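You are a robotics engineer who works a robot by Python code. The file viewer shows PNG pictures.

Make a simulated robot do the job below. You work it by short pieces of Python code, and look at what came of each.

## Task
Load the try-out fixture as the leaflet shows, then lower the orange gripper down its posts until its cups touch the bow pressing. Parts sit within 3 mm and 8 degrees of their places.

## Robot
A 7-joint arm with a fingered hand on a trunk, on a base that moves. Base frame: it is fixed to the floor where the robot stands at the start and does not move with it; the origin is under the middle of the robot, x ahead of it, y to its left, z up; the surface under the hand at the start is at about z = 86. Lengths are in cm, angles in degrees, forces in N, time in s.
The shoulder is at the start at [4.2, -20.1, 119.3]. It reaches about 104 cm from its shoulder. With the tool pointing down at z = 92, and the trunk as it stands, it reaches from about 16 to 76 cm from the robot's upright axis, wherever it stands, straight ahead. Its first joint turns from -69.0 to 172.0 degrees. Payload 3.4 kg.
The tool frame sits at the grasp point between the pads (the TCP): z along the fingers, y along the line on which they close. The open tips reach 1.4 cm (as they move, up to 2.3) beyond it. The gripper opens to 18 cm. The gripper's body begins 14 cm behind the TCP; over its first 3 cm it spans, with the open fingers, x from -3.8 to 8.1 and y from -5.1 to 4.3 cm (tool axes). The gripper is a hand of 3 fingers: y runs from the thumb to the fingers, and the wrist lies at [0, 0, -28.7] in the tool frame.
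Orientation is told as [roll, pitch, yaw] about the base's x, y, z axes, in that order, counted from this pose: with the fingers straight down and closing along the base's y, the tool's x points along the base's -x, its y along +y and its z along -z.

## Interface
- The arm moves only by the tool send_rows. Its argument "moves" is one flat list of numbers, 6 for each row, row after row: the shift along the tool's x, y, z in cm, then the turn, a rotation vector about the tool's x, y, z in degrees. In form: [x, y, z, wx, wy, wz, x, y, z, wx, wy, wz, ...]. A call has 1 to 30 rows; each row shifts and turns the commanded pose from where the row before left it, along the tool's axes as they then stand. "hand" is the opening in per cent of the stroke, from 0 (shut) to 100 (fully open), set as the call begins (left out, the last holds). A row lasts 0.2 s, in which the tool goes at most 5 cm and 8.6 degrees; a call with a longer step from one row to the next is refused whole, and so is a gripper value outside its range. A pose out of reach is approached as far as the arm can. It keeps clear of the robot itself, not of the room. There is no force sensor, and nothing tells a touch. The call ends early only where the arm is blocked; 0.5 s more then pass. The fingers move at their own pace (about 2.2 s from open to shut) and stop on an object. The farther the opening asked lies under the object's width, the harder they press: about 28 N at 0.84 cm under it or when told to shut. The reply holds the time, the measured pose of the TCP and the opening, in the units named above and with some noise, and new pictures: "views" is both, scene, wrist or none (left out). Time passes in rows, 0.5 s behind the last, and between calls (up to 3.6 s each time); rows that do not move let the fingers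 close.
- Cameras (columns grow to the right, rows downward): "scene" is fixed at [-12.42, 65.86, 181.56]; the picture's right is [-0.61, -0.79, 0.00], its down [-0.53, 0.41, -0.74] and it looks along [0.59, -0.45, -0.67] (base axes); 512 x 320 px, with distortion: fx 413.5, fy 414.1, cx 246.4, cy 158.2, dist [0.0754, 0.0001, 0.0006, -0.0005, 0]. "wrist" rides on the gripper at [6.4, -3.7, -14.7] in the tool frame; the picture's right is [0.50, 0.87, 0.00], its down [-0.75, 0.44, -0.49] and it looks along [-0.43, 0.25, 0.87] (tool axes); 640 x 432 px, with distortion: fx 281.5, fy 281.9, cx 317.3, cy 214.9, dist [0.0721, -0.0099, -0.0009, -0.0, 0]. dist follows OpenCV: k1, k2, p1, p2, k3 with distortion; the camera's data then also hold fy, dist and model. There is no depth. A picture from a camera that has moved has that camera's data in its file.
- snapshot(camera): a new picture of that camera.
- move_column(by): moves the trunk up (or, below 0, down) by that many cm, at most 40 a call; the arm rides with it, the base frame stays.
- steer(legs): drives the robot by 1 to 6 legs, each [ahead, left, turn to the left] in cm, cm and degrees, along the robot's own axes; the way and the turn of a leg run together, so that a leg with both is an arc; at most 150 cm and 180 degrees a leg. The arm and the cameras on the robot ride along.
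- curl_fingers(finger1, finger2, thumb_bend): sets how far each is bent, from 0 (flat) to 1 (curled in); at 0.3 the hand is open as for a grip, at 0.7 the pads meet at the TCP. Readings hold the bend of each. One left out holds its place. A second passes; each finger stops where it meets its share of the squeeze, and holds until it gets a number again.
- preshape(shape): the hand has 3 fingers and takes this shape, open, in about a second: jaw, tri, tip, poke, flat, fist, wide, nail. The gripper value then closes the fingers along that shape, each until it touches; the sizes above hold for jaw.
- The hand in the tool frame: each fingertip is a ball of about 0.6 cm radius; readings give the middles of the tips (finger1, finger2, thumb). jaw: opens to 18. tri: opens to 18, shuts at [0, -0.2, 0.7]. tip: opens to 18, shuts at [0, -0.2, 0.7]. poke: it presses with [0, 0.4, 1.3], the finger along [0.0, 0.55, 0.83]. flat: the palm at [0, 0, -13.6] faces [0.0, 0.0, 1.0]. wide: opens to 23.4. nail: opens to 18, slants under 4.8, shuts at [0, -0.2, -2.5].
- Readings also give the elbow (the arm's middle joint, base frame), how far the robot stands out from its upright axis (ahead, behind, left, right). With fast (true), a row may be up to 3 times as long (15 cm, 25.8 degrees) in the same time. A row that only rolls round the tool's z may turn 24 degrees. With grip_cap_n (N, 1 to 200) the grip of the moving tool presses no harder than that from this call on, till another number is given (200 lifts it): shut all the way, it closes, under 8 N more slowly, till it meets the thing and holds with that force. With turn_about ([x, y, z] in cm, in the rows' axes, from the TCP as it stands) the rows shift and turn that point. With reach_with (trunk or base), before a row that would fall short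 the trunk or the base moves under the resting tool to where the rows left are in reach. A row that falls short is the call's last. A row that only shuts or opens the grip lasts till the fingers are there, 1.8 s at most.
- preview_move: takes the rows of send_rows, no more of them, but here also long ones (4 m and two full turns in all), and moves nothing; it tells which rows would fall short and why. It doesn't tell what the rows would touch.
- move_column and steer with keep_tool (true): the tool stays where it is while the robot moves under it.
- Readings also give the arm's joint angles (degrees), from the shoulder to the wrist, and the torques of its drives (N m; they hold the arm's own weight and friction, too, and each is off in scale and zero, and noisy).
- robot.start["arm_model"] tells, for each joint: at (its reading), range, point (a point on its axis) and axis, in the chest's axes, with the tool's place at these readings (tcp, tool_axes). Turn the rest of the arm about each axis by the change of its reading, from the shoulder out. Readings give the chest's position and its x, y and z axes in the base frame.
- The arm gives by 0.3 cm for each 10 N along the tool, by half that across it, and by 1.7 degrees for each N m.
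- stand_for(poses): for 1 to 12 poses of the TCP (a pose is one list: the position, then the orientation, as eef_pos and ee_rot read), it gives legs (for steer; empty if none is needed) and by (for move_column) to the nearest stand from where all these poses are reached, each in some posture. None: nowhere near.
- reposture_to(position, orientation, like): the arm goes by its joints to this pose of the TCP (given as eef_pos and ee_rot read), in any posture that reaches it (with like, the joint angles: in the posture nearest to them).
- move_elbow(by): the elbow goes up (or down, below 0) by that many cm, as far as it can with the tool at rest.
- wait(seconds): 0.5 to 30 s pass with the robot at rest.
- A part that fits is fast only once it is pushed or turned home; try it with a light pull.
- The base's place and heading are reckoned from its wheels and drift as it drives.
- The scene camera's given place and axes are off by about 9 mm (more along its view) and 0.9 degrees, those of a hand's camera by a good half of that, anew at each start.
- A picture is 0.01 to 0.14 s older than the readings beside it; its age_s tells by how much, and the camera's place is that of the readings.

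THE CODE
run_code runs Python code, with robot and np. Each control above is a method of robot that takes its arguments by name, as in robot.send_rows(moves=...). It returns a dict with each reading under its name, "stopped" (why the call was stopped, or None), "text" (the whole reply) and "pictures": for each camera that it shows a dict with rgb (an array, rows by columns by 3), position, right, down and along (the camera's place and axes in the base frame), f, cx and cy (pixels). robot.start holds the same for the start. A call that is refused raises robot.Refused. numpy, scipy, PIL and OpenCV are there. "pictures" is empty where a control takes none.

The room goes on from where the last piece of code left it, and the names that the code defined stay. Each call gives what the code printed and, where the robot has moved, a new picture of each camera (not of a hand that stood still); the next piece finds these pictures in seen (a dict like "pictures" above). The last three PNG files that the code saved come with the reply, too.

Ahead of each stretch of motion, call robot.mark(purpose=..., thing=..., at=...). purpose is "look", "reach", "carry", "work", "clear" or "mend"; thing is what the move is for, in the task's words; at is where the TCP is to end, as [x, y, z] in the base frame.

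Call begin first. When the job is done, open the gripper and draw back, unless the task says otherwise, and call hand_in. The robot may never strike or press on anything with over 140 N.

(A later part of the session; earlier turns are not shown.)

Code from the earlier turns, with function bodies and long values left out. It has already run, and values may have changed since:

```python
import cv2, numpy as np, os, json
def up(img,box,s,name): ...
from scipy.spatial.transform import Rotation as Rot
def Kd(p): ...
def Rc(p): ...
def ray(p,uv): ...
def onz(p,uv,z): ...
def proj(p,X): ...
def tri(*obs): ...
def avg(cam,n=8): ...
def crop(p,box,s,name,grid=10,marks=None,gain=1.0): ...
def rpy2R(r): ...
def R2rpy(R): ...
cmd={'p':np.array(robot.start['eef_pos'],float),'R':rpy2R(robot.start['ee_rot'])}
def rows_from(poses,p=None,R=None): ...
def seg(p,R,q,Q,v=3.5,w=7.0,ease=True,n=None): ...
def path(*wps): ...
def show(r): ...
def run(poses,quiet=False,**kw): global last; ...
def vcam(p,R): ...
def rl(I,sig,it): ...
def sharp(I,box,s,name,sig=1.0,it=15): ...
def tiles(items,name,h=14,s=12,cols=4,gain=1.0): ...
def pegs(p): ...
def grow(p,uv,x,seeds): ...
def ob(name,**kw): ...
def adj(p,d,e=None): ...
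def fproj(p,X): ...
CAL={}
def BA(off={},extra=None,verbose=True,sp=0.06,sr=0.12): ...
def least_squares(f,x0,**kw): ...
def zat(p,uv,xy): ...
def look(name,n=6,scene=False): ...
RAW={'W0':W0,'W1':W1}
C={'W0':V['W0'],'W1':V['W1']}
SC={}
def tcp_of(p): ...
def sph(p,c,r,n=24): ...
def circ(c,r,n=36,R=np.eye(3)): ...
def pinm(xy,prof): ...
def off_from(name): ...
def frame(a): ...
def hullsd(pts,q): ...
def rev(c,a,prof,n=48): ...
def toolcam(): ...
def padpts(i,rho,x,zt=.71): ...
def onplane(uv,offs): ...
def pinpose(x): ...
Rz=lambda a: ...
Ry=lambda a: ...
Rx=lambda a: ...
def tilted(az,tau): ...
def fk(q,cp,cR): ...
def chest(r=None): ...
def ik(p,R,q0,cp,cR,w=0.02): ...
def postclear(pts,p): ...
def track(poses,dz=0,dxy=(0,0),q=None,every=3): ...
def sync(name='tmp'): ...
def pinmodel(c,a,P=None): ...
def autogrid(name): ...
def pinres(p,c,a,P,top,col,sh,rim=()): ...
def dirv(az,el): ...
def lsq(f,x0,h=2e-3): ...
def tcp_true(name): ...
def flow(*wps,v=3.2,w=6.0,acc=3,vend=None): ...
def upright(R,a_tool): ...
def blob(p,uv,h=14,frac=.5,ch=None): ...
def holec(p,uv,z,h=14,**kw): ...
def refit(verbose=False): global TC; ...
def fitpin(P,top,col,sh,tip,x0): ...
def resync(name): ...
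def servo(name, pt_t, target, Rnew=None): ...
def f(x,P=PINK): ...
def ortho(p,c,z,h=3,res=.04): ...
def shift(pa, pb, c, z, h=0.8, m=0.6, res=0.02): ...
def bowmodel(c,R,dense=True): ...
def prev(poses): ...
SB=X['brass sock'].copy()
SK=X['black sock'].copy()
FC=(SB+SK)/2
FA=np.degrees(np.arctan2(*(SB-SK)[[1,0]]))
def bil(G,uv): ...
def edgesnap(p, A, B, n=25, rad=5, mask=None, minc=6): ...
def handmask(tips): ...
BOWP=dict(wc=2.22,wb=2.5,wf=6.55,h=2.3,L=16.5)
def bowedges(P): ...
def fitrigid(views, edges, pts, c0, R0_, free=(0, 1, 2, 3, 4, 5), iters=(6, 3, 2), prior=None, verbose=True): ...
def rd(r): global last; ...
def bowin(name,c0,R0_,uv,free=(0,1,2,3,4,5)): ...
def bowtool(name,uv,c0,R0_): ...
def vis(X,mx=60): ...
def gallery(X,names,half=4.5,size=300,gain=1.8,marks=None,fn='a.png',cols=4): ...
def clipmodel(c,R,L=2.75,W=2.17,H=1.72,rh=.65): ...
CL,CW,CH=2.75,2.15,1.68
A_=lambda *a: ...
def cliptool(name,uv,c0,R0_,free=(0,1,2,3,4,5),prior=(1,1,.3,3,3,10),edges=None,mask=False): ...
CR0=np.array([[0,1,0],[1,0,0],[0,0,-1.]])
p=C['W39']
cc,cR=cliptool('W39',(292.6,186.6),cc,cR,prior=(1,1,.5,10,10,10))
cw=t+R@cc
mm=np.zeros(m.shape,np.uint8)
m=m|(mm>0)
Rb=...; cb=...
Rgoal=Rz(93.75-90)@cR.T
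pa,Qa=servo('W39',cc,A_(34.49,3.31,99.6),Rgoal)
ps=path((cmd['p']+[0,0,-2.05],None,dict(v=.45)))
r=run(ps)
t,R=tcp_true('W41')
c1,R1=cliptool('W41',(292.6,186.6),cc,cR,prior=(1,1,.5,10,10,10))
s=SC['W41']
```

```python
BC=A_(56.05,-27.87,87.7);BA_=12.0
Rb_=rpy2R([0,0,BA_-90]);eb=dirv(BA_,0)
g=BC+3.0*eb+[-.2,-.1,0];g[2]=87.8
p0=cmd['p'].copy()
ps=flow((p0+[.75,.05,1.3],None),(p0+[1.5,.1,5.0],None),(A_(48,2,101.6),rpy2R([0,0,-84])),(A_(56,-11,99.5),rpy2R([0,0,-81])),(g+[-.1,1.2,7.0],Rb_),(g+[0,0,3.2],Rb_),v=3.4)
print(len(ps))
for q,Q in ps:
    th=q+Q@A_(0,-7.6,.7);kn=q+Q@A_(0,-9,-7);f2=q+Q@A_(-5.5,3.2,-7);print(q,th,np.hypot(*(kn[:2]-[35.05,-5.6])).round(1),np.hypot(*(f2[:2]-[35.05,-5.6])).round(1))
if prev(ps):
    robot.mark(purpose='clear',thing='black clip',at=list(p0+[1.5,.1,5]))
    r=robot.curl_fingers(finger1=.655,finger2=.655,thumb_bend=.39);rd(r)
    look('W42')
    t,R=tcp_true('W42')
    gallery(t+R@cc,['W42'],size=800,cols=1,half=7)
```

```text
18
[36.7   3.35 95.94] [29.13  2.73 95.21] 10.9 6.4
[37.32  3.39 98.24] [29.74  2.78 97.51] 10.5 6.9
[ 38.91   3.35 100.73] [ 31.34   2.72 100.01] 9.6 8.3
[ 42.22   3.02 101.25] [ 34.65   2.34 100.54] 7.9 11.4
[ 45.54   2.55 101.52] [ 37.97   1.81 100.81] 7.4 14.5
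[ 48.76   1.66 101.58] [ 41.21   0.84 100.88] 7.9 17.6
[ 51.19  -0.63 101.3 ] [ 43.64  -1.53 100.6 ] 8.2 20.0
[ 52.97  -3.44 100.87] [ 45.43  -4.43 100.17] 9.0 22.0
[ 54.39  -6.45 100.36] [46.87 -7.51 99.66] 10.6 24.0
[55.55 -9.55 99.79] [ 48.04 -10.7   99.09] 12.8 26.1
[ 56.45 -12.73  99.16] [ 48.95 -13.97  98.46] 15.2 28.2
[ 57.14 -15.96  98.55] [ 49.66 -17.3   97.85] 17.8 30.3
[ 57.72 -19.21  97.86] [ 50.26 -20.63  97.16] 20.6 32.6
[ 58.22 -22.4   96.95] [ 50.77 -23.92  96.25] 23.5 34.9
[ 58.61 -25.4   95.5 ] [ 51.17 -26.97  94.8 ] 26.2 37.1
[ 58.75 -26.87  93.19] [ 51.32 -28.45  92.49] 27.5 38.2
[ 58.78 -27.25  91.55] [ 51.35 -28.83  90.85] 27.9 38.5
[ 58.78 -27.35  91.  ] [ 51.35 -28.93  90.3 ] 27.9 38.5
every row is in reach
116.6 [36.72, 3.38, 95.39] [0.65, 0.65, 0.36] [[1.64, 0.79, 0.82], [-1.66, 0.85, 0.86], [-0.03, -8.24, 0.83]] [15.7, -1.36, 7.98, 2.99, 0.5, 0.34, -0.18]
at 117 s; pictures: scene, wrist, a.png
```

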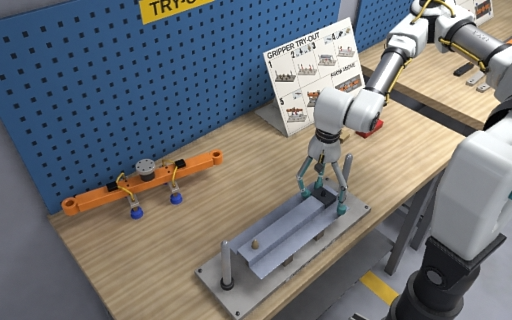

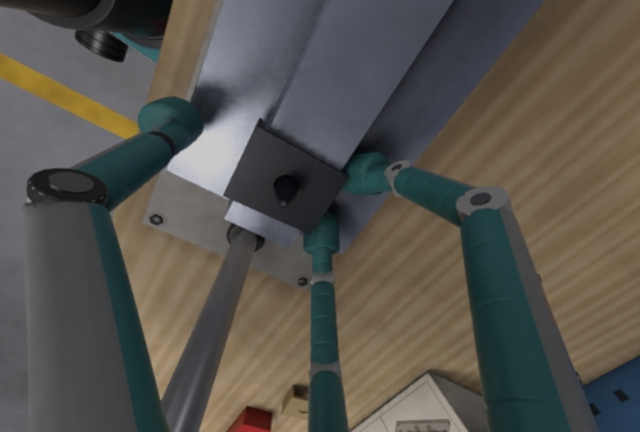

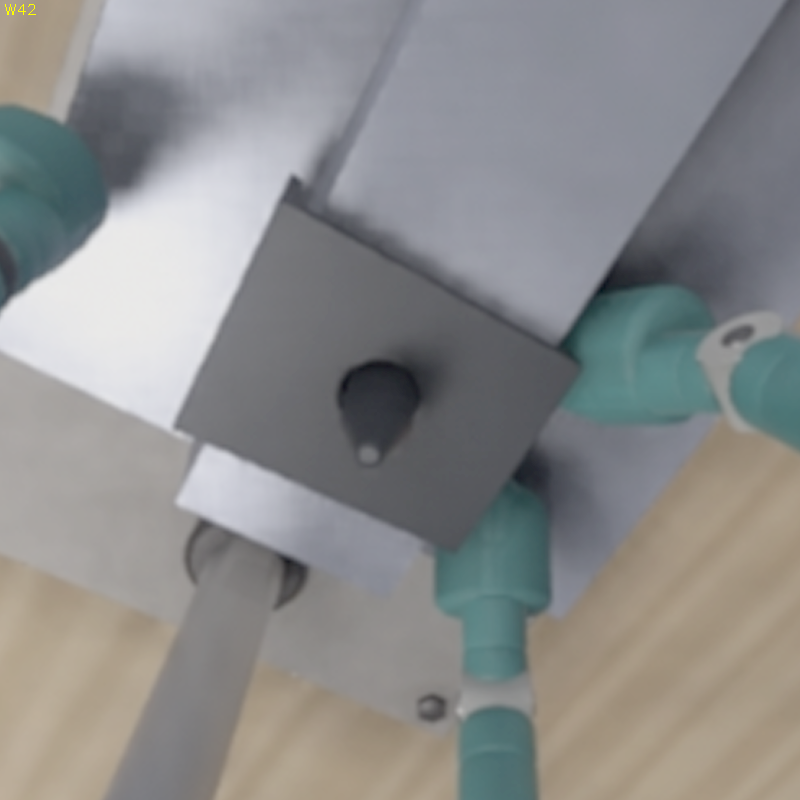

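```python
ps=path((p0+[1.05,.07,.3],None,dict(v=.6)))
sv=dict(cmd);cmd['p']=ps[-1][0].copy()
ps2=flow((p0+[1.3,.08,2.5],None),(p0+[1.9,.1,5.2],None),(A_(48,2,101.6),rpy2R([0,0,-84])),(A_(56,-11,99.5),rpy2R([0,0,-81])),(g+[-.1,1.2,7.0],Rb_),(g+[0,0,3.2],Rb_),v=3.4)
cmd.update(sv);print(len(ps),cmd['p'])
ps=ps+ps2
if prev(ps):
    robot.mark(purpose='reach',thing='brass clip',at=list(g))
    r=run(ps);rd(r)
    look('W43',scene=True)
    gallery(BC,['W43'],size=700,cols=1,half=7,gain=1.1,marks=clipmodel(BC,Rz(BA_),CL,CW,CH,.85))
    s=SC['W43'];crop(s,(280,160,360,230),12,'b.png',grid=20)
```

```text
3 [36.25  3.32 95.27]
every row is in reach
{'stopped': None, 'time': 121.1, 'eef_pos': [58.91, -27.65, 91.06], 'ee_rot': [-0.3, 0.0, -78.3], 'width': 7.13, 'bend': [0.65, 0.65, 0.39], 'fingertips': [[1.53, 0.93, 0.63], [-1.56, 0.86, 0.77], [0.03, -7.63, 0.81]], 'joint angles': [90.5, 48.2, -110.4, 99.1, 86.6, -70.3, 39.6], 'joint torques': [19.91, 0.47, 10.58, 0.05, -0.83, 0.05, -0.05], 'elbow': [30.13, -46.88, 132.45]}
cmd [ 58.78 -27.35  91.  ] [  0.   0. -78.]
121.1 [58.91, -27.65, 91.06] [0.65, 0.65, 0.39] [[1.53, 0.93, 0.63], [-1.56, 0.86, 0.77], [0.03, -7.63, 0.81]] [19.91, 0.47, 10.58, 0.05, -0.83, 0.05, -0.05]
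at 121 s; pictures: scene, wrist, a.png, b.png
```

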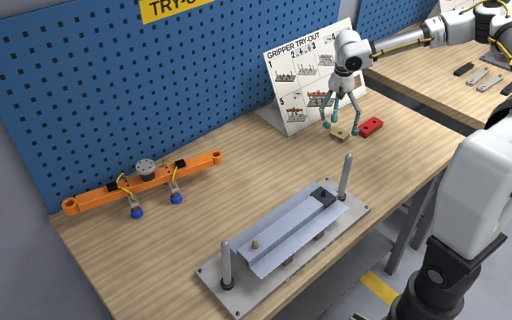

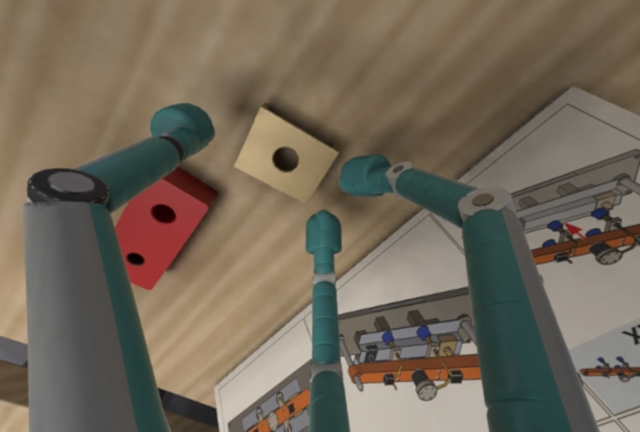

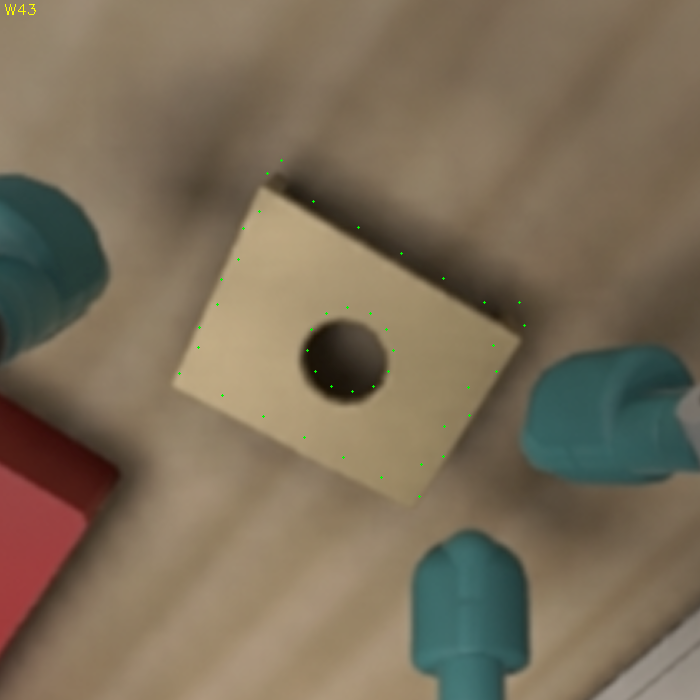

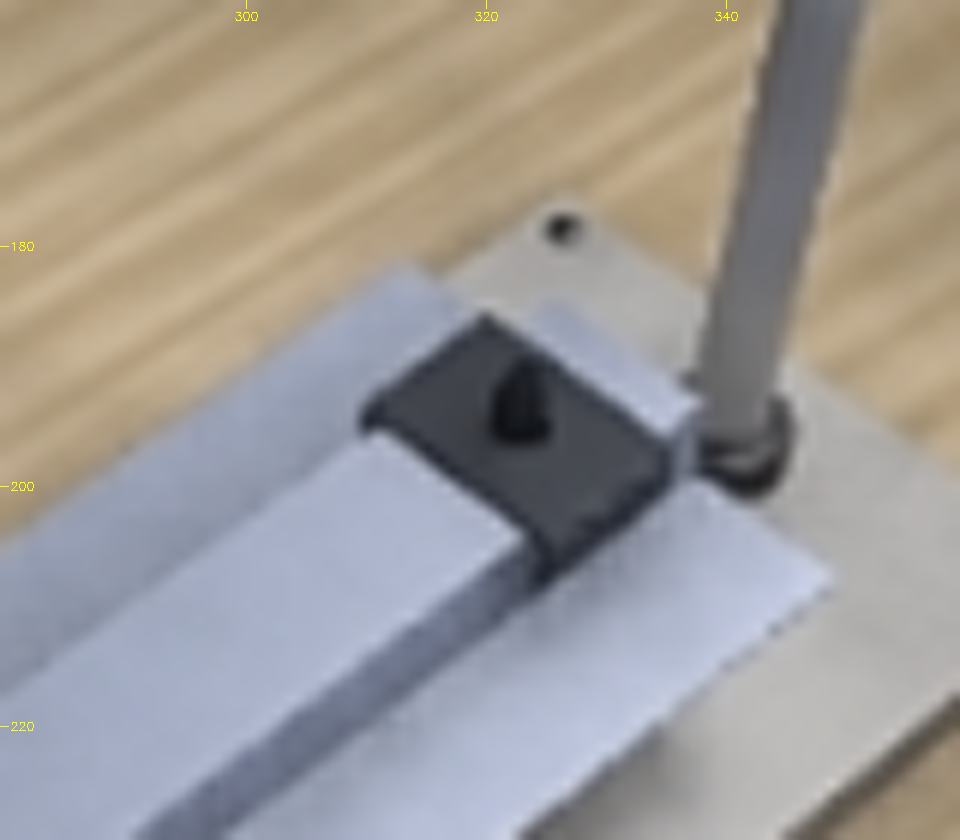

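```python
p=C['W43'];h,rr,u,sd=holec(p,(285.5,159),BC[2],h=18);print(h,rr,u,sd)
t,Rt=tcp_true('W43')
c0=Rt.T@(h-t);print(c0)
c1,R1=cliptool('W43',u,c0,CR0,free=(0,1,2,5),prior=(1,1,.5,3,3,10))
c=t+Rt@c1;az=Rot.from_matrix(Rt@R1).as_euler('xyz',degrees=True)[2];print(c,az)
Rg=rpy2R([0,0,az-90])
pa,Qa=servo('W43',A_(0,-3.1,1.2),c,Rg)
pb,_=servo('W43',A_(0,-3.0,0.15),c,Rg)
pc,_=servo('W43',A_(0,-2.6,-0.05),c,Rg)
print(pa,pb,pc,R2rpy(Qa))
ps=flow((pa,Qa),(pb,Qa),(pc,Qa),v=1.0,acc=2)
if 87.5<pc[2]<88.1 and abs(az-12)<2 and prev(ps):
    r=run(ps);rd(r)
    look('W44')
    gallery(BC,['W44'],size=700,cols=1,half=7,gain=1.1,marks=clipmodel(BC,Rz(BA_),CL,CW,CH,.85))
    p=C['W44'];h,rr,u,sd=holec(p,fproj(p,BC),BC[2],h=20)
    cc,cR=cliptool('W44',u,A_(0,-2.6,0),CR0,free=(0,1,2,5))
```

```text
[ 56.11 -28.16  87.7 ] 0.83440407960274 [285.08 159.42] 0.012707088235193531
[-0.03 -2.84  3.35]
fit [ 0.13 -0.01 -0.32  0.    0.   -0.45] n 52 mad 0.18
clip in tool [ 0.09 -2.85  3.03] [0.   0.   0.45]
[ 56.08 -28.04  88.02] 11.564613588400341
[ 59.01 -27.22  89.18] [ 58.91 -27.24  88.13] [ 58.52 -27.32  87.93] [  0.1   -0.11 -78.45]
every row is in reach
{'stopped': None, 'time': 122.6, 'eef_pos': [58.67, -27.34, 87.88], 'ee_rot': [0.0, -0.3, -78.7], 'width': 7.13, 'bend': [0.65, 0.65, 0.39], 'fingertips': [[1.53, 0.93, 0.63], [-1.56, 0.86, 0.77], [0.03, -7.63, 0.81]], 'joint angles': [87.9, 46.9, -112.0, 97.6, 84.3, -67.0, 41.0], 'joint torques': [20.7, 0.85, 10.53, 0.0, -0.82, 0.0, -0.16], 'elbow': [30.28, -46.24, 131.34]}
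cmd [ 58.52 -27.32  87.93] [  0.1   -0.11 -78.45]
122.6 [58.67, -27.34, 87.88] [0.65, 0.65, 0.39] [[1.53, 0.93, 0.63], [-1.56, 0.86, 0.77], [0.03, -7.63, 0.81]] [20.7, 0.85, 10.53, 0.0, -0.82, 0.0, -0.16]
fit [-0.16 -0.25 -0.07  0.    0.    0.27] n 53 mad 0.11
clip in tool [-0.16 -2.85 -0.07] [ 0.    0.   -0.27]
at 123 s; pictures: scene, wrist, a.png
```

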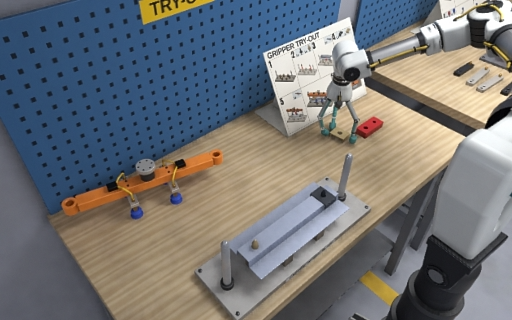

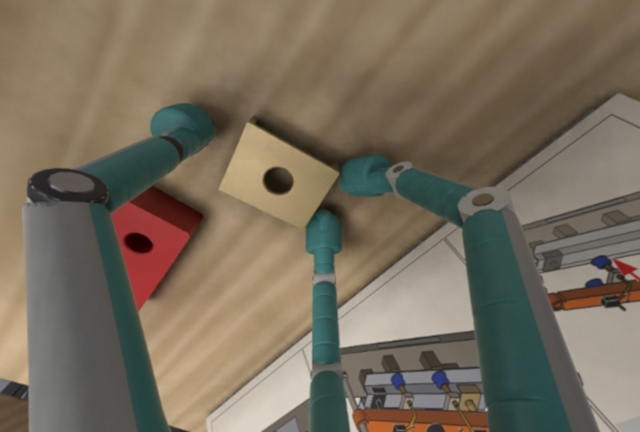

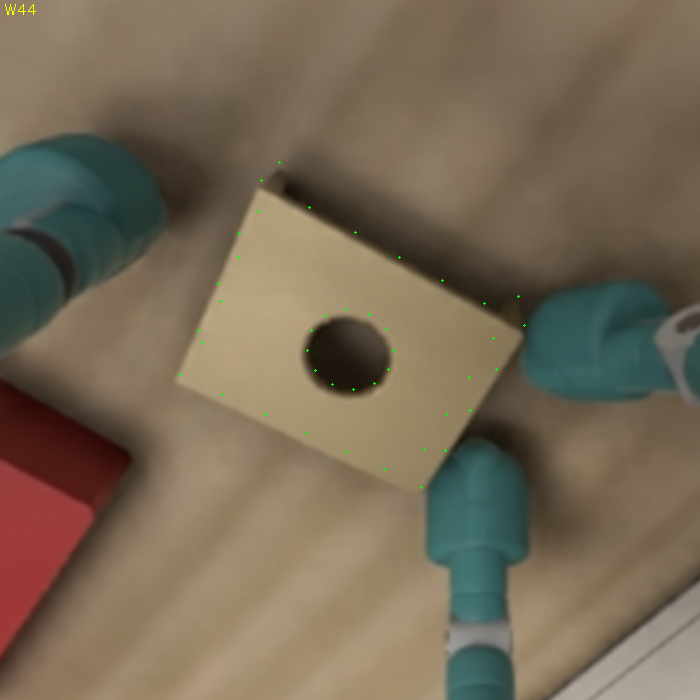

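```python
r=robot.curl_fingers(thumb_bend=.62);rd(r)
look('W45')
p=C['W45'];h,rr,u,sd=holec(p,(293,187),BC[2],h=20);print(u,rr,sd)
cc,cR=cliptool('W45',u,A_(-.15,-1.95,-.07),CR0,prior=(1,1,.5,10,10,10))
t,R=tcp_true('W45')
gallery(t+R@cc,['W45'],size=700,cols=1,half=7,gain=1.1,marks=clipmodel(t+R@cc,R@cR,CL,CW,CH,.85))
Rn=Rz(93.75-90)@CR0.T
pg,Qg=servo('W45',cc,A_(SB[0],SB[1],100.8),Rn);print(pg,R2rpy(Qg))
p0=cmd['p'].copy()
ps=flow((p0+[0,0,2.5],None),(p0+[-1,3,9],None),(A_(52,0,101),rpy2R([0,0,-82])),(A_(45,21,102.2),rpy2R([0,0,-85])),(pg+[4,-.5,.9],Qg),(pg,Qg),v=3.6)
print(len(ps),prev(ps))
```

```text
123.9 [58.7, -27.19, 87.92] [0.64, 0.64, 0.54] [[1.55, 1.35, 0.64], [-1.57, 1.25, 0.68], [-0.09, -4.96, 0.93]] [20.07, 0.52, 10.14, -0.25, -0.66, -0.1, -0.1]
[293.25 188.66] 0.833055609440428 0.010527701903706877
fit [-0.04  0.08  0.1  -0.94 -1.71 -0.04] n 50 mad 0.16
clip in tool [-0.19 -1.87  0.03] [-1.71 -0.94  0.05]
[ 34.19  28.41 100.85] [ -0.11   0.11 -86.19]
every row is in reach
23 True
at 124 s; pictures: scene, wrist, a.png
```

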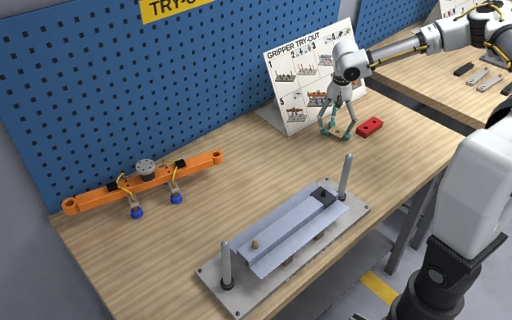

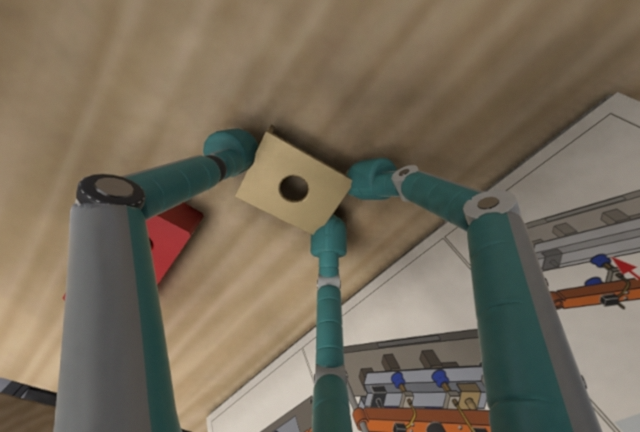

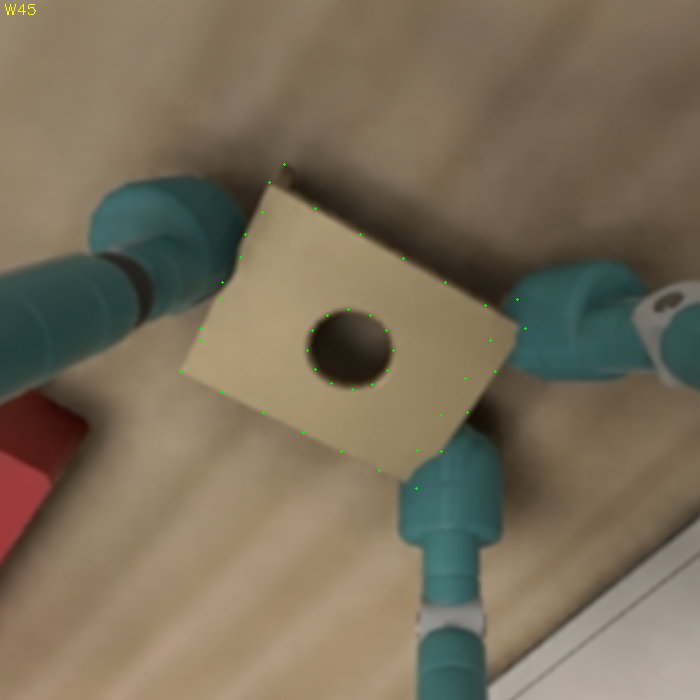

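```python
pg=pg+[.2,0,-.1]
ps=flow((p0+[0,0,2.5],None),(p0+[-1,3,9],None),(A_(52,0,101),rpy2R([0,0,-82])),(A_(45,21,102.2),rpy2R([0,0,-85])),(pg+[4,-.5,.9],Qg),(pg,Qg),v=3.6)
if prev(ps):
    robot.mark(purpose='carry',thing='brass clip',at=list(pg+[0,0,-5.2]))
    r=run(ps);rd(r)
    look('W46',scene=True)
    p=C['W46'];t,R=tcp_true('W46')
    cc,cR=cliptool('W46',(293.0,188.4),cc,cR,prior=(1,1,.5,10,10,10))
    cw=t+R@cc;print('clip',cw,Rot.from_matrix(R@cR).as_euler('xyz',degrees=True))
    m=handmask(RAW['W46']['last']['fingertips']).copy()
    mm=np.zeros(m.shape,np.uint8);cv2.circle(mm,(292,180),70,1,-1);m=m|(mm>0)
    cb,Rb=fitrigid([(p,m)],bowedges(BOWP),[],A_(FC[0],FC[1],95.38),Rz(FA),free=(0,1,2,5),iters=(6,3,2),prior=(.5,.1,.3,1,1,2))
    print(cb,Rot.from_matrix(Rb).as_euler('xyz',degrees=True),'hole',cb+Rb@[12.5,0,0],SB)
    crop(p,(130,0,520,400),2.6,'a.png',grid=20,marks=fproj(p,np.vstack([bowmodel(cb,Rb),clipmodel(cw,R@cR,CL,CW,CH,.85),[SK+[0,0,3.75]]])))
    s=SC['W46'];crop(s,(215,200,295,270),12,'b.png',grid=20,marks=fproj(s,np.array([cw,SB+[0,0,3.75]])))
```

```text
every row is in reach
{'stopped': None, 'time': 129.6, 'eef_pos': [34.57, 28.54, 100.68], 'ee_rot': [-0.4, 0.3, -86.6], 'width': 4.96, 'bend': [0.64, 0.65, 0.54], 'fingertips': [[1.53, 1.14, 0.66], [-1.37, 1.19, 0.69], [-0.09, -4.96, 0.93]], 'joint angles': [94.6, -14.3, -100.2, 98.6, 92.6, -78.0, 108.8], 'joint torques': [17.68, 1.36, 10.79, -1.13, -0.94, 0.2, -0.2], 'elbow': [38.43, -7.44, 136.77]}
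cmd [ 34.39  28.41 100.75] [ -0.11   0.11 -86.19]
129.6 [34.57, 28.54, 100.68] [0.64, 0.65, 0.54] [[1.53, 1.14, 0.66], [-1.37, 1.19, 0.69], [-0.09, -4.96, 0.93]] [17.68, 1.36, 10.79, -1.13, -0.94, 0.2, -0.2]
fit [ 0.05 -0.07 -0.06  0.52  2.7  -0.01] n 49 mad 0.15
clip in tool [-0.14 -1.93 -0.03] [ 0.99 -0.42  0.06]
clip [ 32.89  28.32 100.87] [-0.1   1.04  3.52]
fit [-0.06 -0.02  0.16  0.    0.   -0.22] n 80 mad 0.18
[33.63 15.77 95.54] [ 0.    0.   93.71] hole [32.82 28.24 95.54] [32.83 28.3  94.17]
at 130 s; pictures: scene, wrist, a.png, b.png
```

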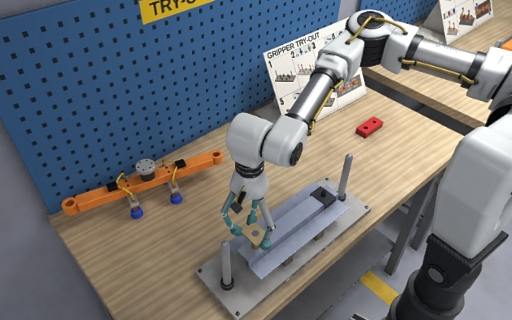

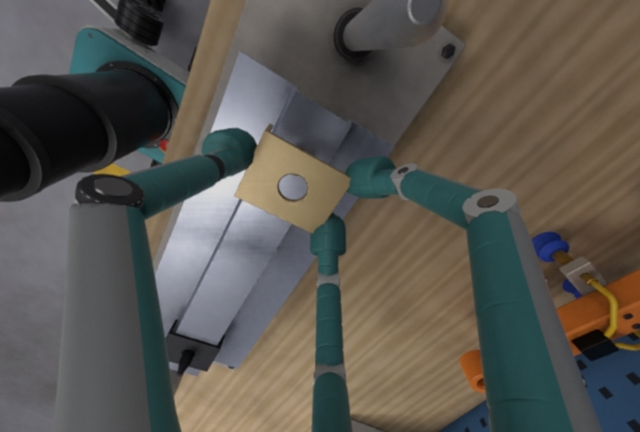

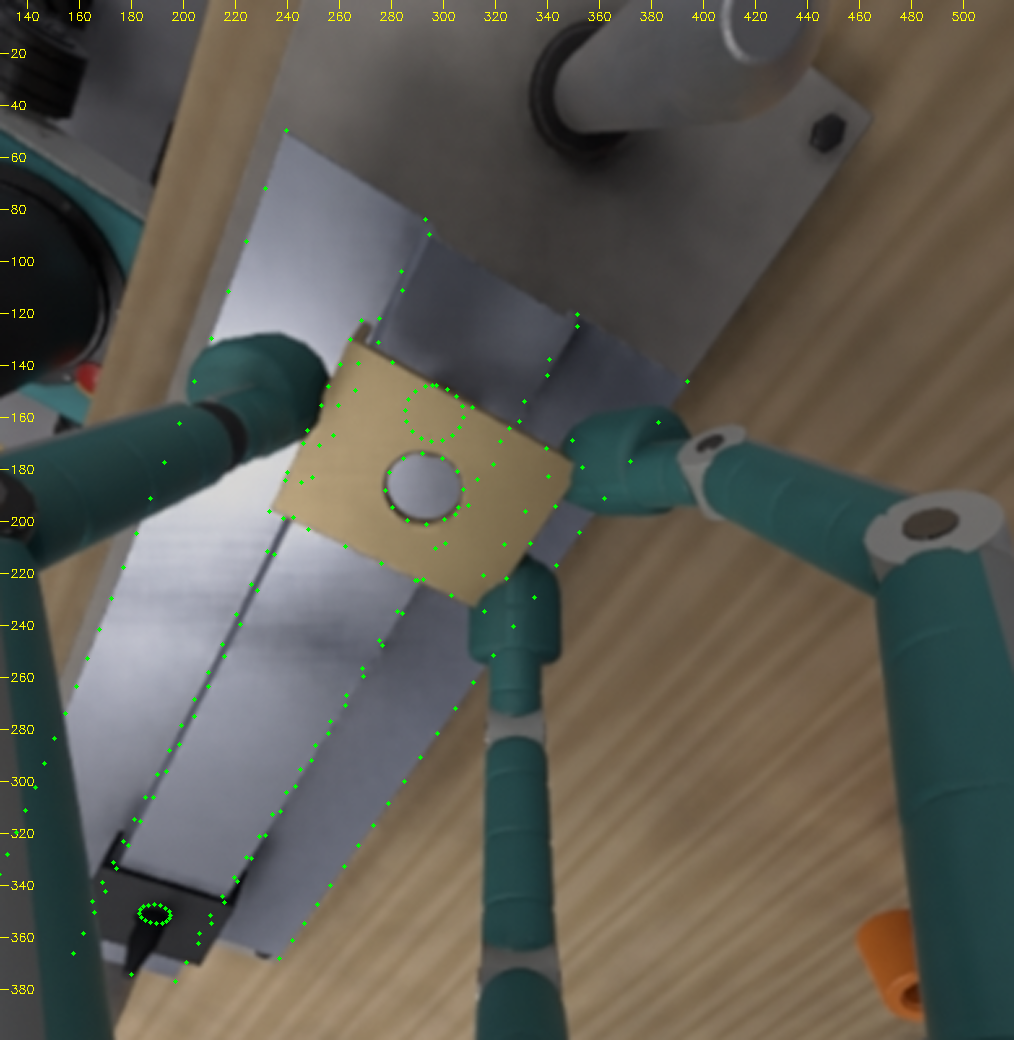

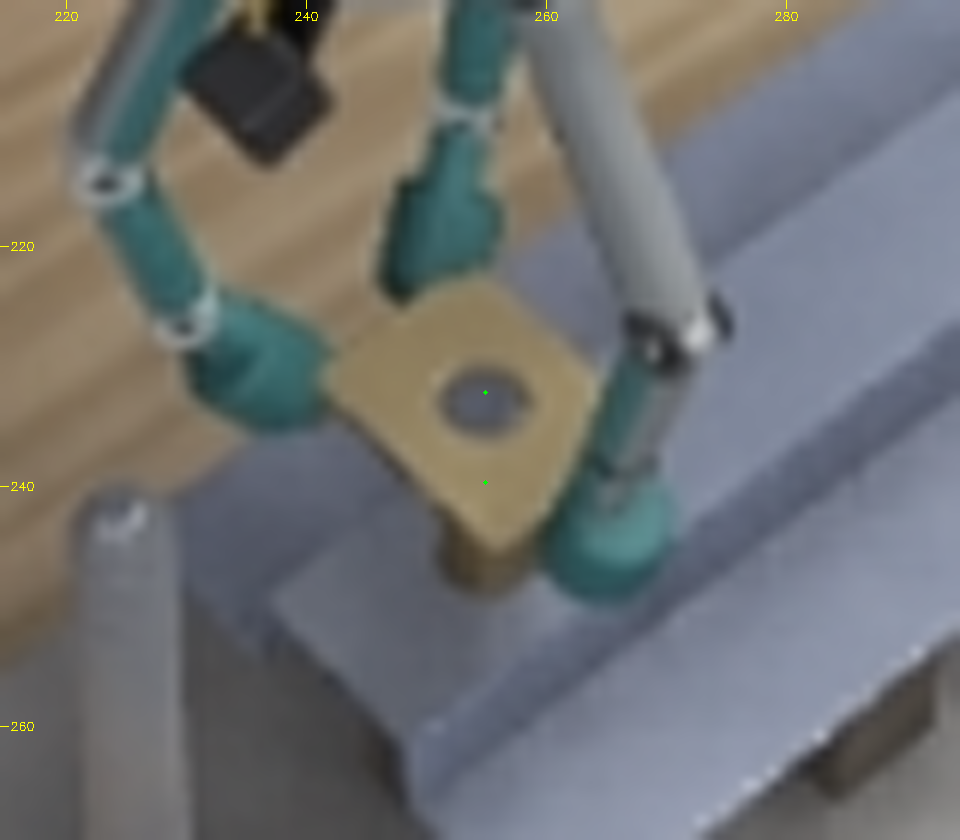

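```python
pa=cmd['p']+[-.06,-.06,-2.4]
Qa=Ry(-.5)@Rz(.2)@cmd['R']
ps=path((pa,Qa,dict(v=1.0)),(pa+[0,0,-2.85],None,dict(v=.5)))
if prev(ps):
    r=run(ps);rd(r)
    look('W47',scene=True)
    t,R=tcp_true('W47')
    c1,R1=cliptool('W47',(293,187),cc,cR,prior=(1,1,.5,10,10,10));print(t+R@c1)
    gallery(t+R@cc,['W47'],size=800,cols=1,half=6,gain=1.1,marks=np.vstack([clipmodel(t+R@cc,R@cR,CL,CW,CH,.85),[SB+[0,0,3.75]]]))
    s=SC['W47'];crop(s,(215,200,295,270),12,'b.png',grid=20)
```

```text
every row is in reach
{'stopped': None, 'time': 132.3, 'eef_pos': [34.73, 28.47, 95.95], 'ee_rot': [0.0, 0.0, -86.0], 'width': 4.96, 'bend': [0.64, 0.65, 0.53], 'fingertips': [[1.57, 1.18, 0.68], [-1.37, 1.19, 0.69], [-0.09, -4.96, 0.93]], 'joint angles': [90.6, -15.2, -104.8, 97.1, 88.3, -75.2, 108.7], 'joint torques': [15.59, -0.38, 9.26, -0.77, -0.44, 0.07, -0.16], 'elbow': [38.34, -7.22, 134.04]}
cmd [34.33 28.35 95.5 ] [  0.39   0.08 -85.99]
132.3 [34.73, 28.47, 95.95] [0.64, 0.65, 0.53] [[1.57, 1.18, 0.68], [-1.37, 1.19, 0.69], [-0.09, -4.96, 0.93]] [15.59, -0.38, 9.26, -0.77, -0.44, 0.07, -0.16]
fit [ 0.02 -0.   -0.06 -0.21 -0.31  0.33] n 50 mad 0.16
clip in tool [-0.12 -1.94 -0.09] [ 0.69 -0.63 -0.27]
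[32.92 28.21 96.05]
at 132 s; pictures: scene, wrist, a.png, b.png
```

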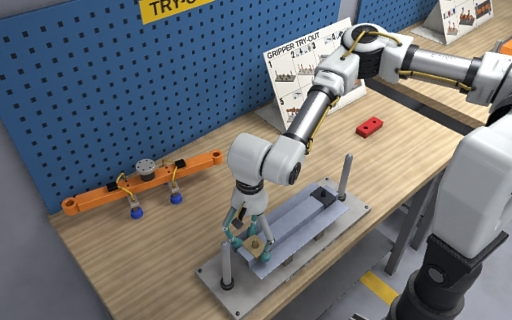

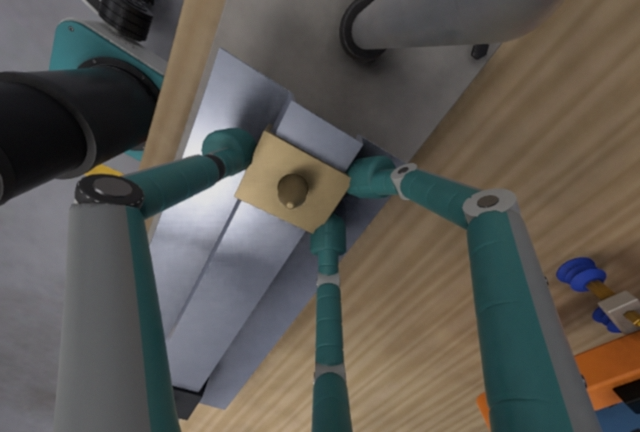

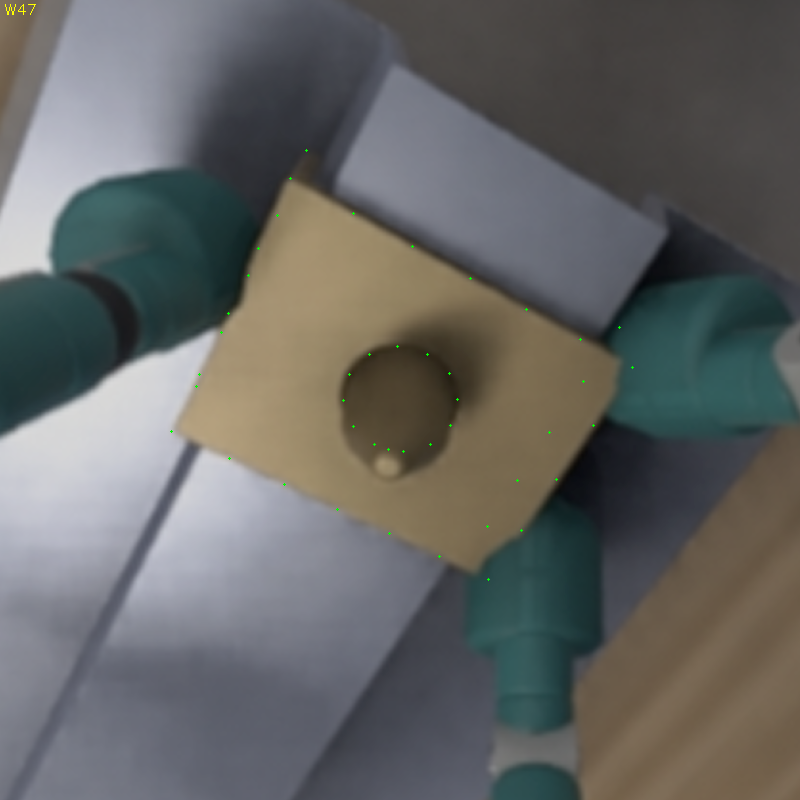

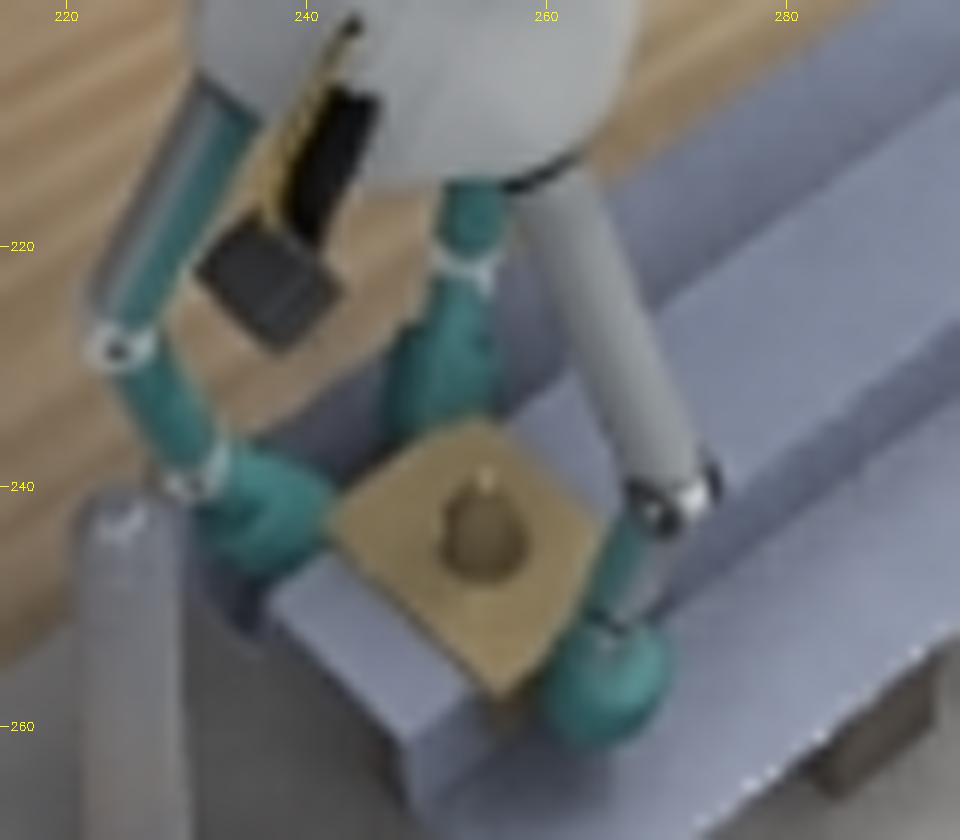

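```python
for nm,cl in [('W47',t+R@c1),('W41',None)]:
    p=C[nm];m=handmask(RAW[nm]['last']['fingertips']).copy()
    mm=np.zeros(m.shape,np.uint8);cv2.circle(mm,(292,180),62,1,-1);m=m|(mm>0)
    cb,Rb=fitrigid([(p,m)],bowedges(BOWP),[],A_(FC[0],FC[1],95.38),Rz(FA),free=(0,1,2,5),iters=(6,3,2),prior=(.5,.1,.5,1,1,2));print(nm,cb,cl)
s=SC['W47']
crop(s,(215,180,345,275),9,'a.png',grid=20,marks=fproj(s,np.vstack([clipmodel(A_(SB[0],SB[1],95.63),Rz(3.75),CL,CW,CH,.85),clipmodel(A_(SK[0],SK[1],95.63),Rz(3.75),CL,CW,CH,.65),bowmodel(A_(FC[0],FC[1],95.38),Rz(93.8))[::2]])))
GF=CAL['X']['flange'];vg=vis(GF+[0,0,-4],90);print([(k,round(d)) for k,_,d in vg])
gallery(GF+[0,0,-5],[k for k,_,d in vg][:12],half=16,size=400,cols=4,fn='b.png',gain=1.2)
crop(s,(50,135,240,230),7,'c.png',grid=20)
```

```text
fit [-0.02 -0.01  0.21  0.    0.   -0.3 ] n 81 mad 0.2
W47 [33.67 15.79 95.59] [32.92 28.21 96.05]
fit [ 0.15  0.02  0.15  0.    0.   -0.29] n 56 mad 0.21
W41 [33.83 15.82 95.53] None
[('W0', 72), ('W8', 45)]
at 132 s; pictures: a.png, b.png, c.png
```

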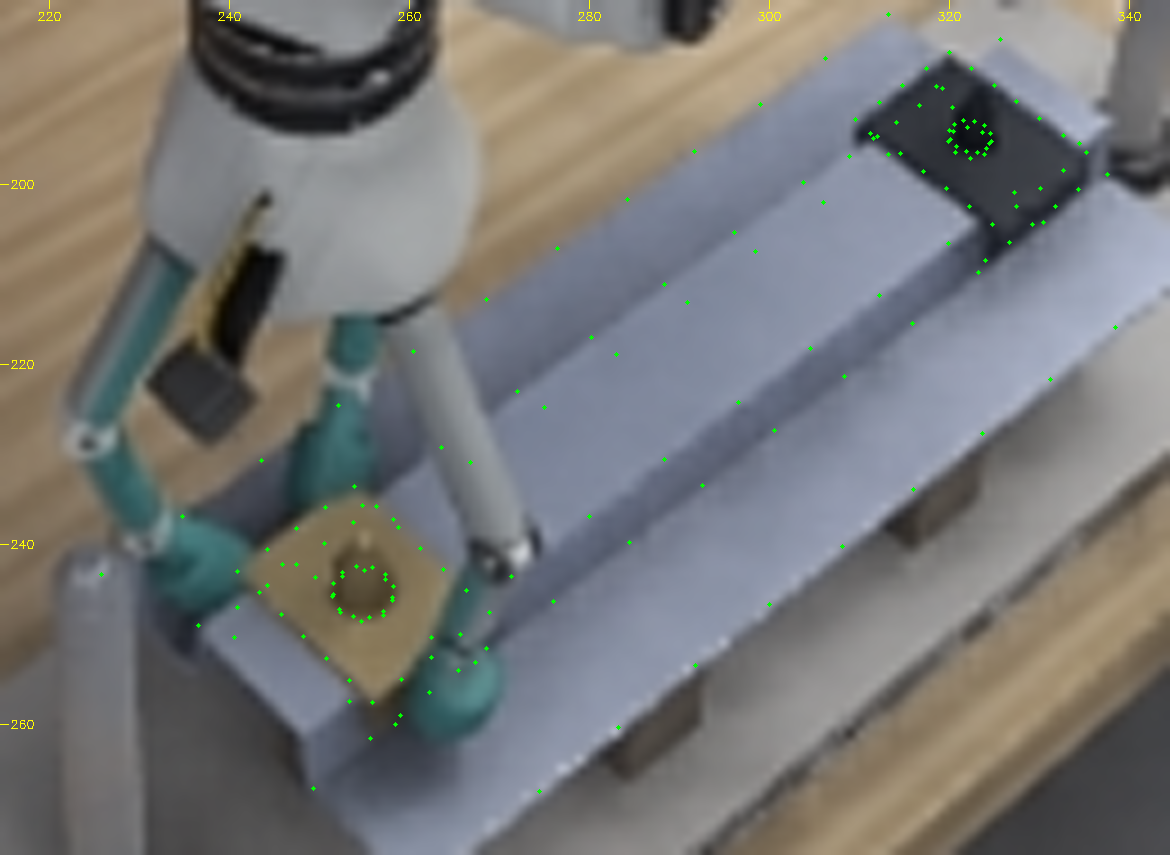

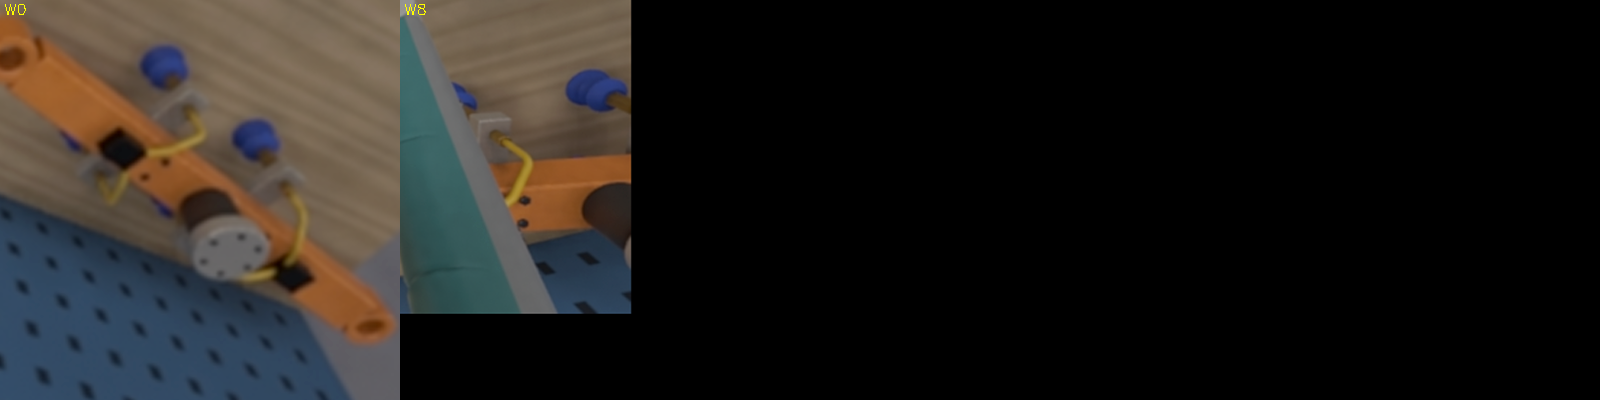

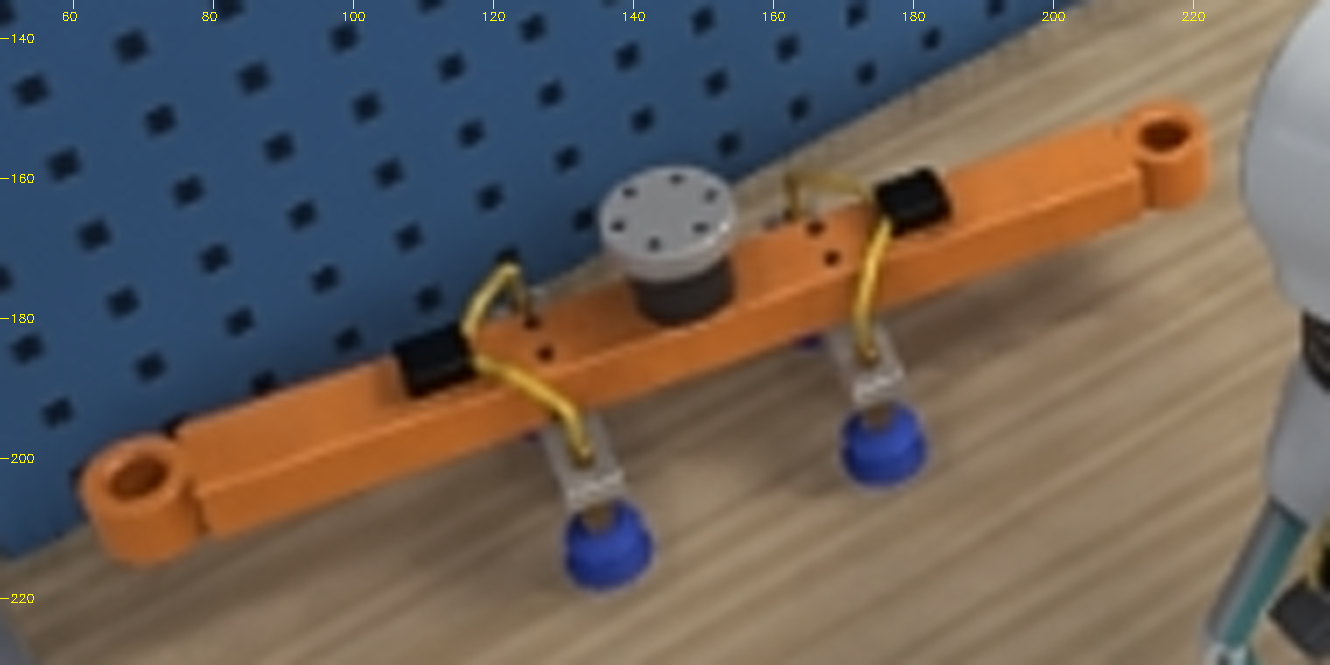

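```python
def uprof(c,R,th=.3,side=1,L=CL,H=CH):
    P=[[x,side*CW,z] for x in np.linspace(-L,L,12) for z in(0,-th)]+[[s*x,side*CW,z] for s in(-1,1) for x in(L,L-th) for z in np.linspace(-H,-th,5)]
    return np.array(P)@R.T+c
gallery(BC+Rz(12)@[0,CW,-.6],['W13','W8','W35','W7'],half=4,size=600,cols=2,gain=1.6,marks=uprof(BC,Rz(12)),fn='a.png')
kc=A_(SK[0]-.06,SK[1],95.54+.3)
gallery(kc+[0,2,-.5],['W46'],half=4,size=800,cols=1,gain=2.0,marks=uprof(kc,Rz(3.7)),fn='b.png')
gallery(kc+[0,1,-.5],['W42'],half=4,size=800,cols=1,gain=1.6,fn='c.png')
```

```text
at 132 s; pictures: a.png, b.png, c.png
```

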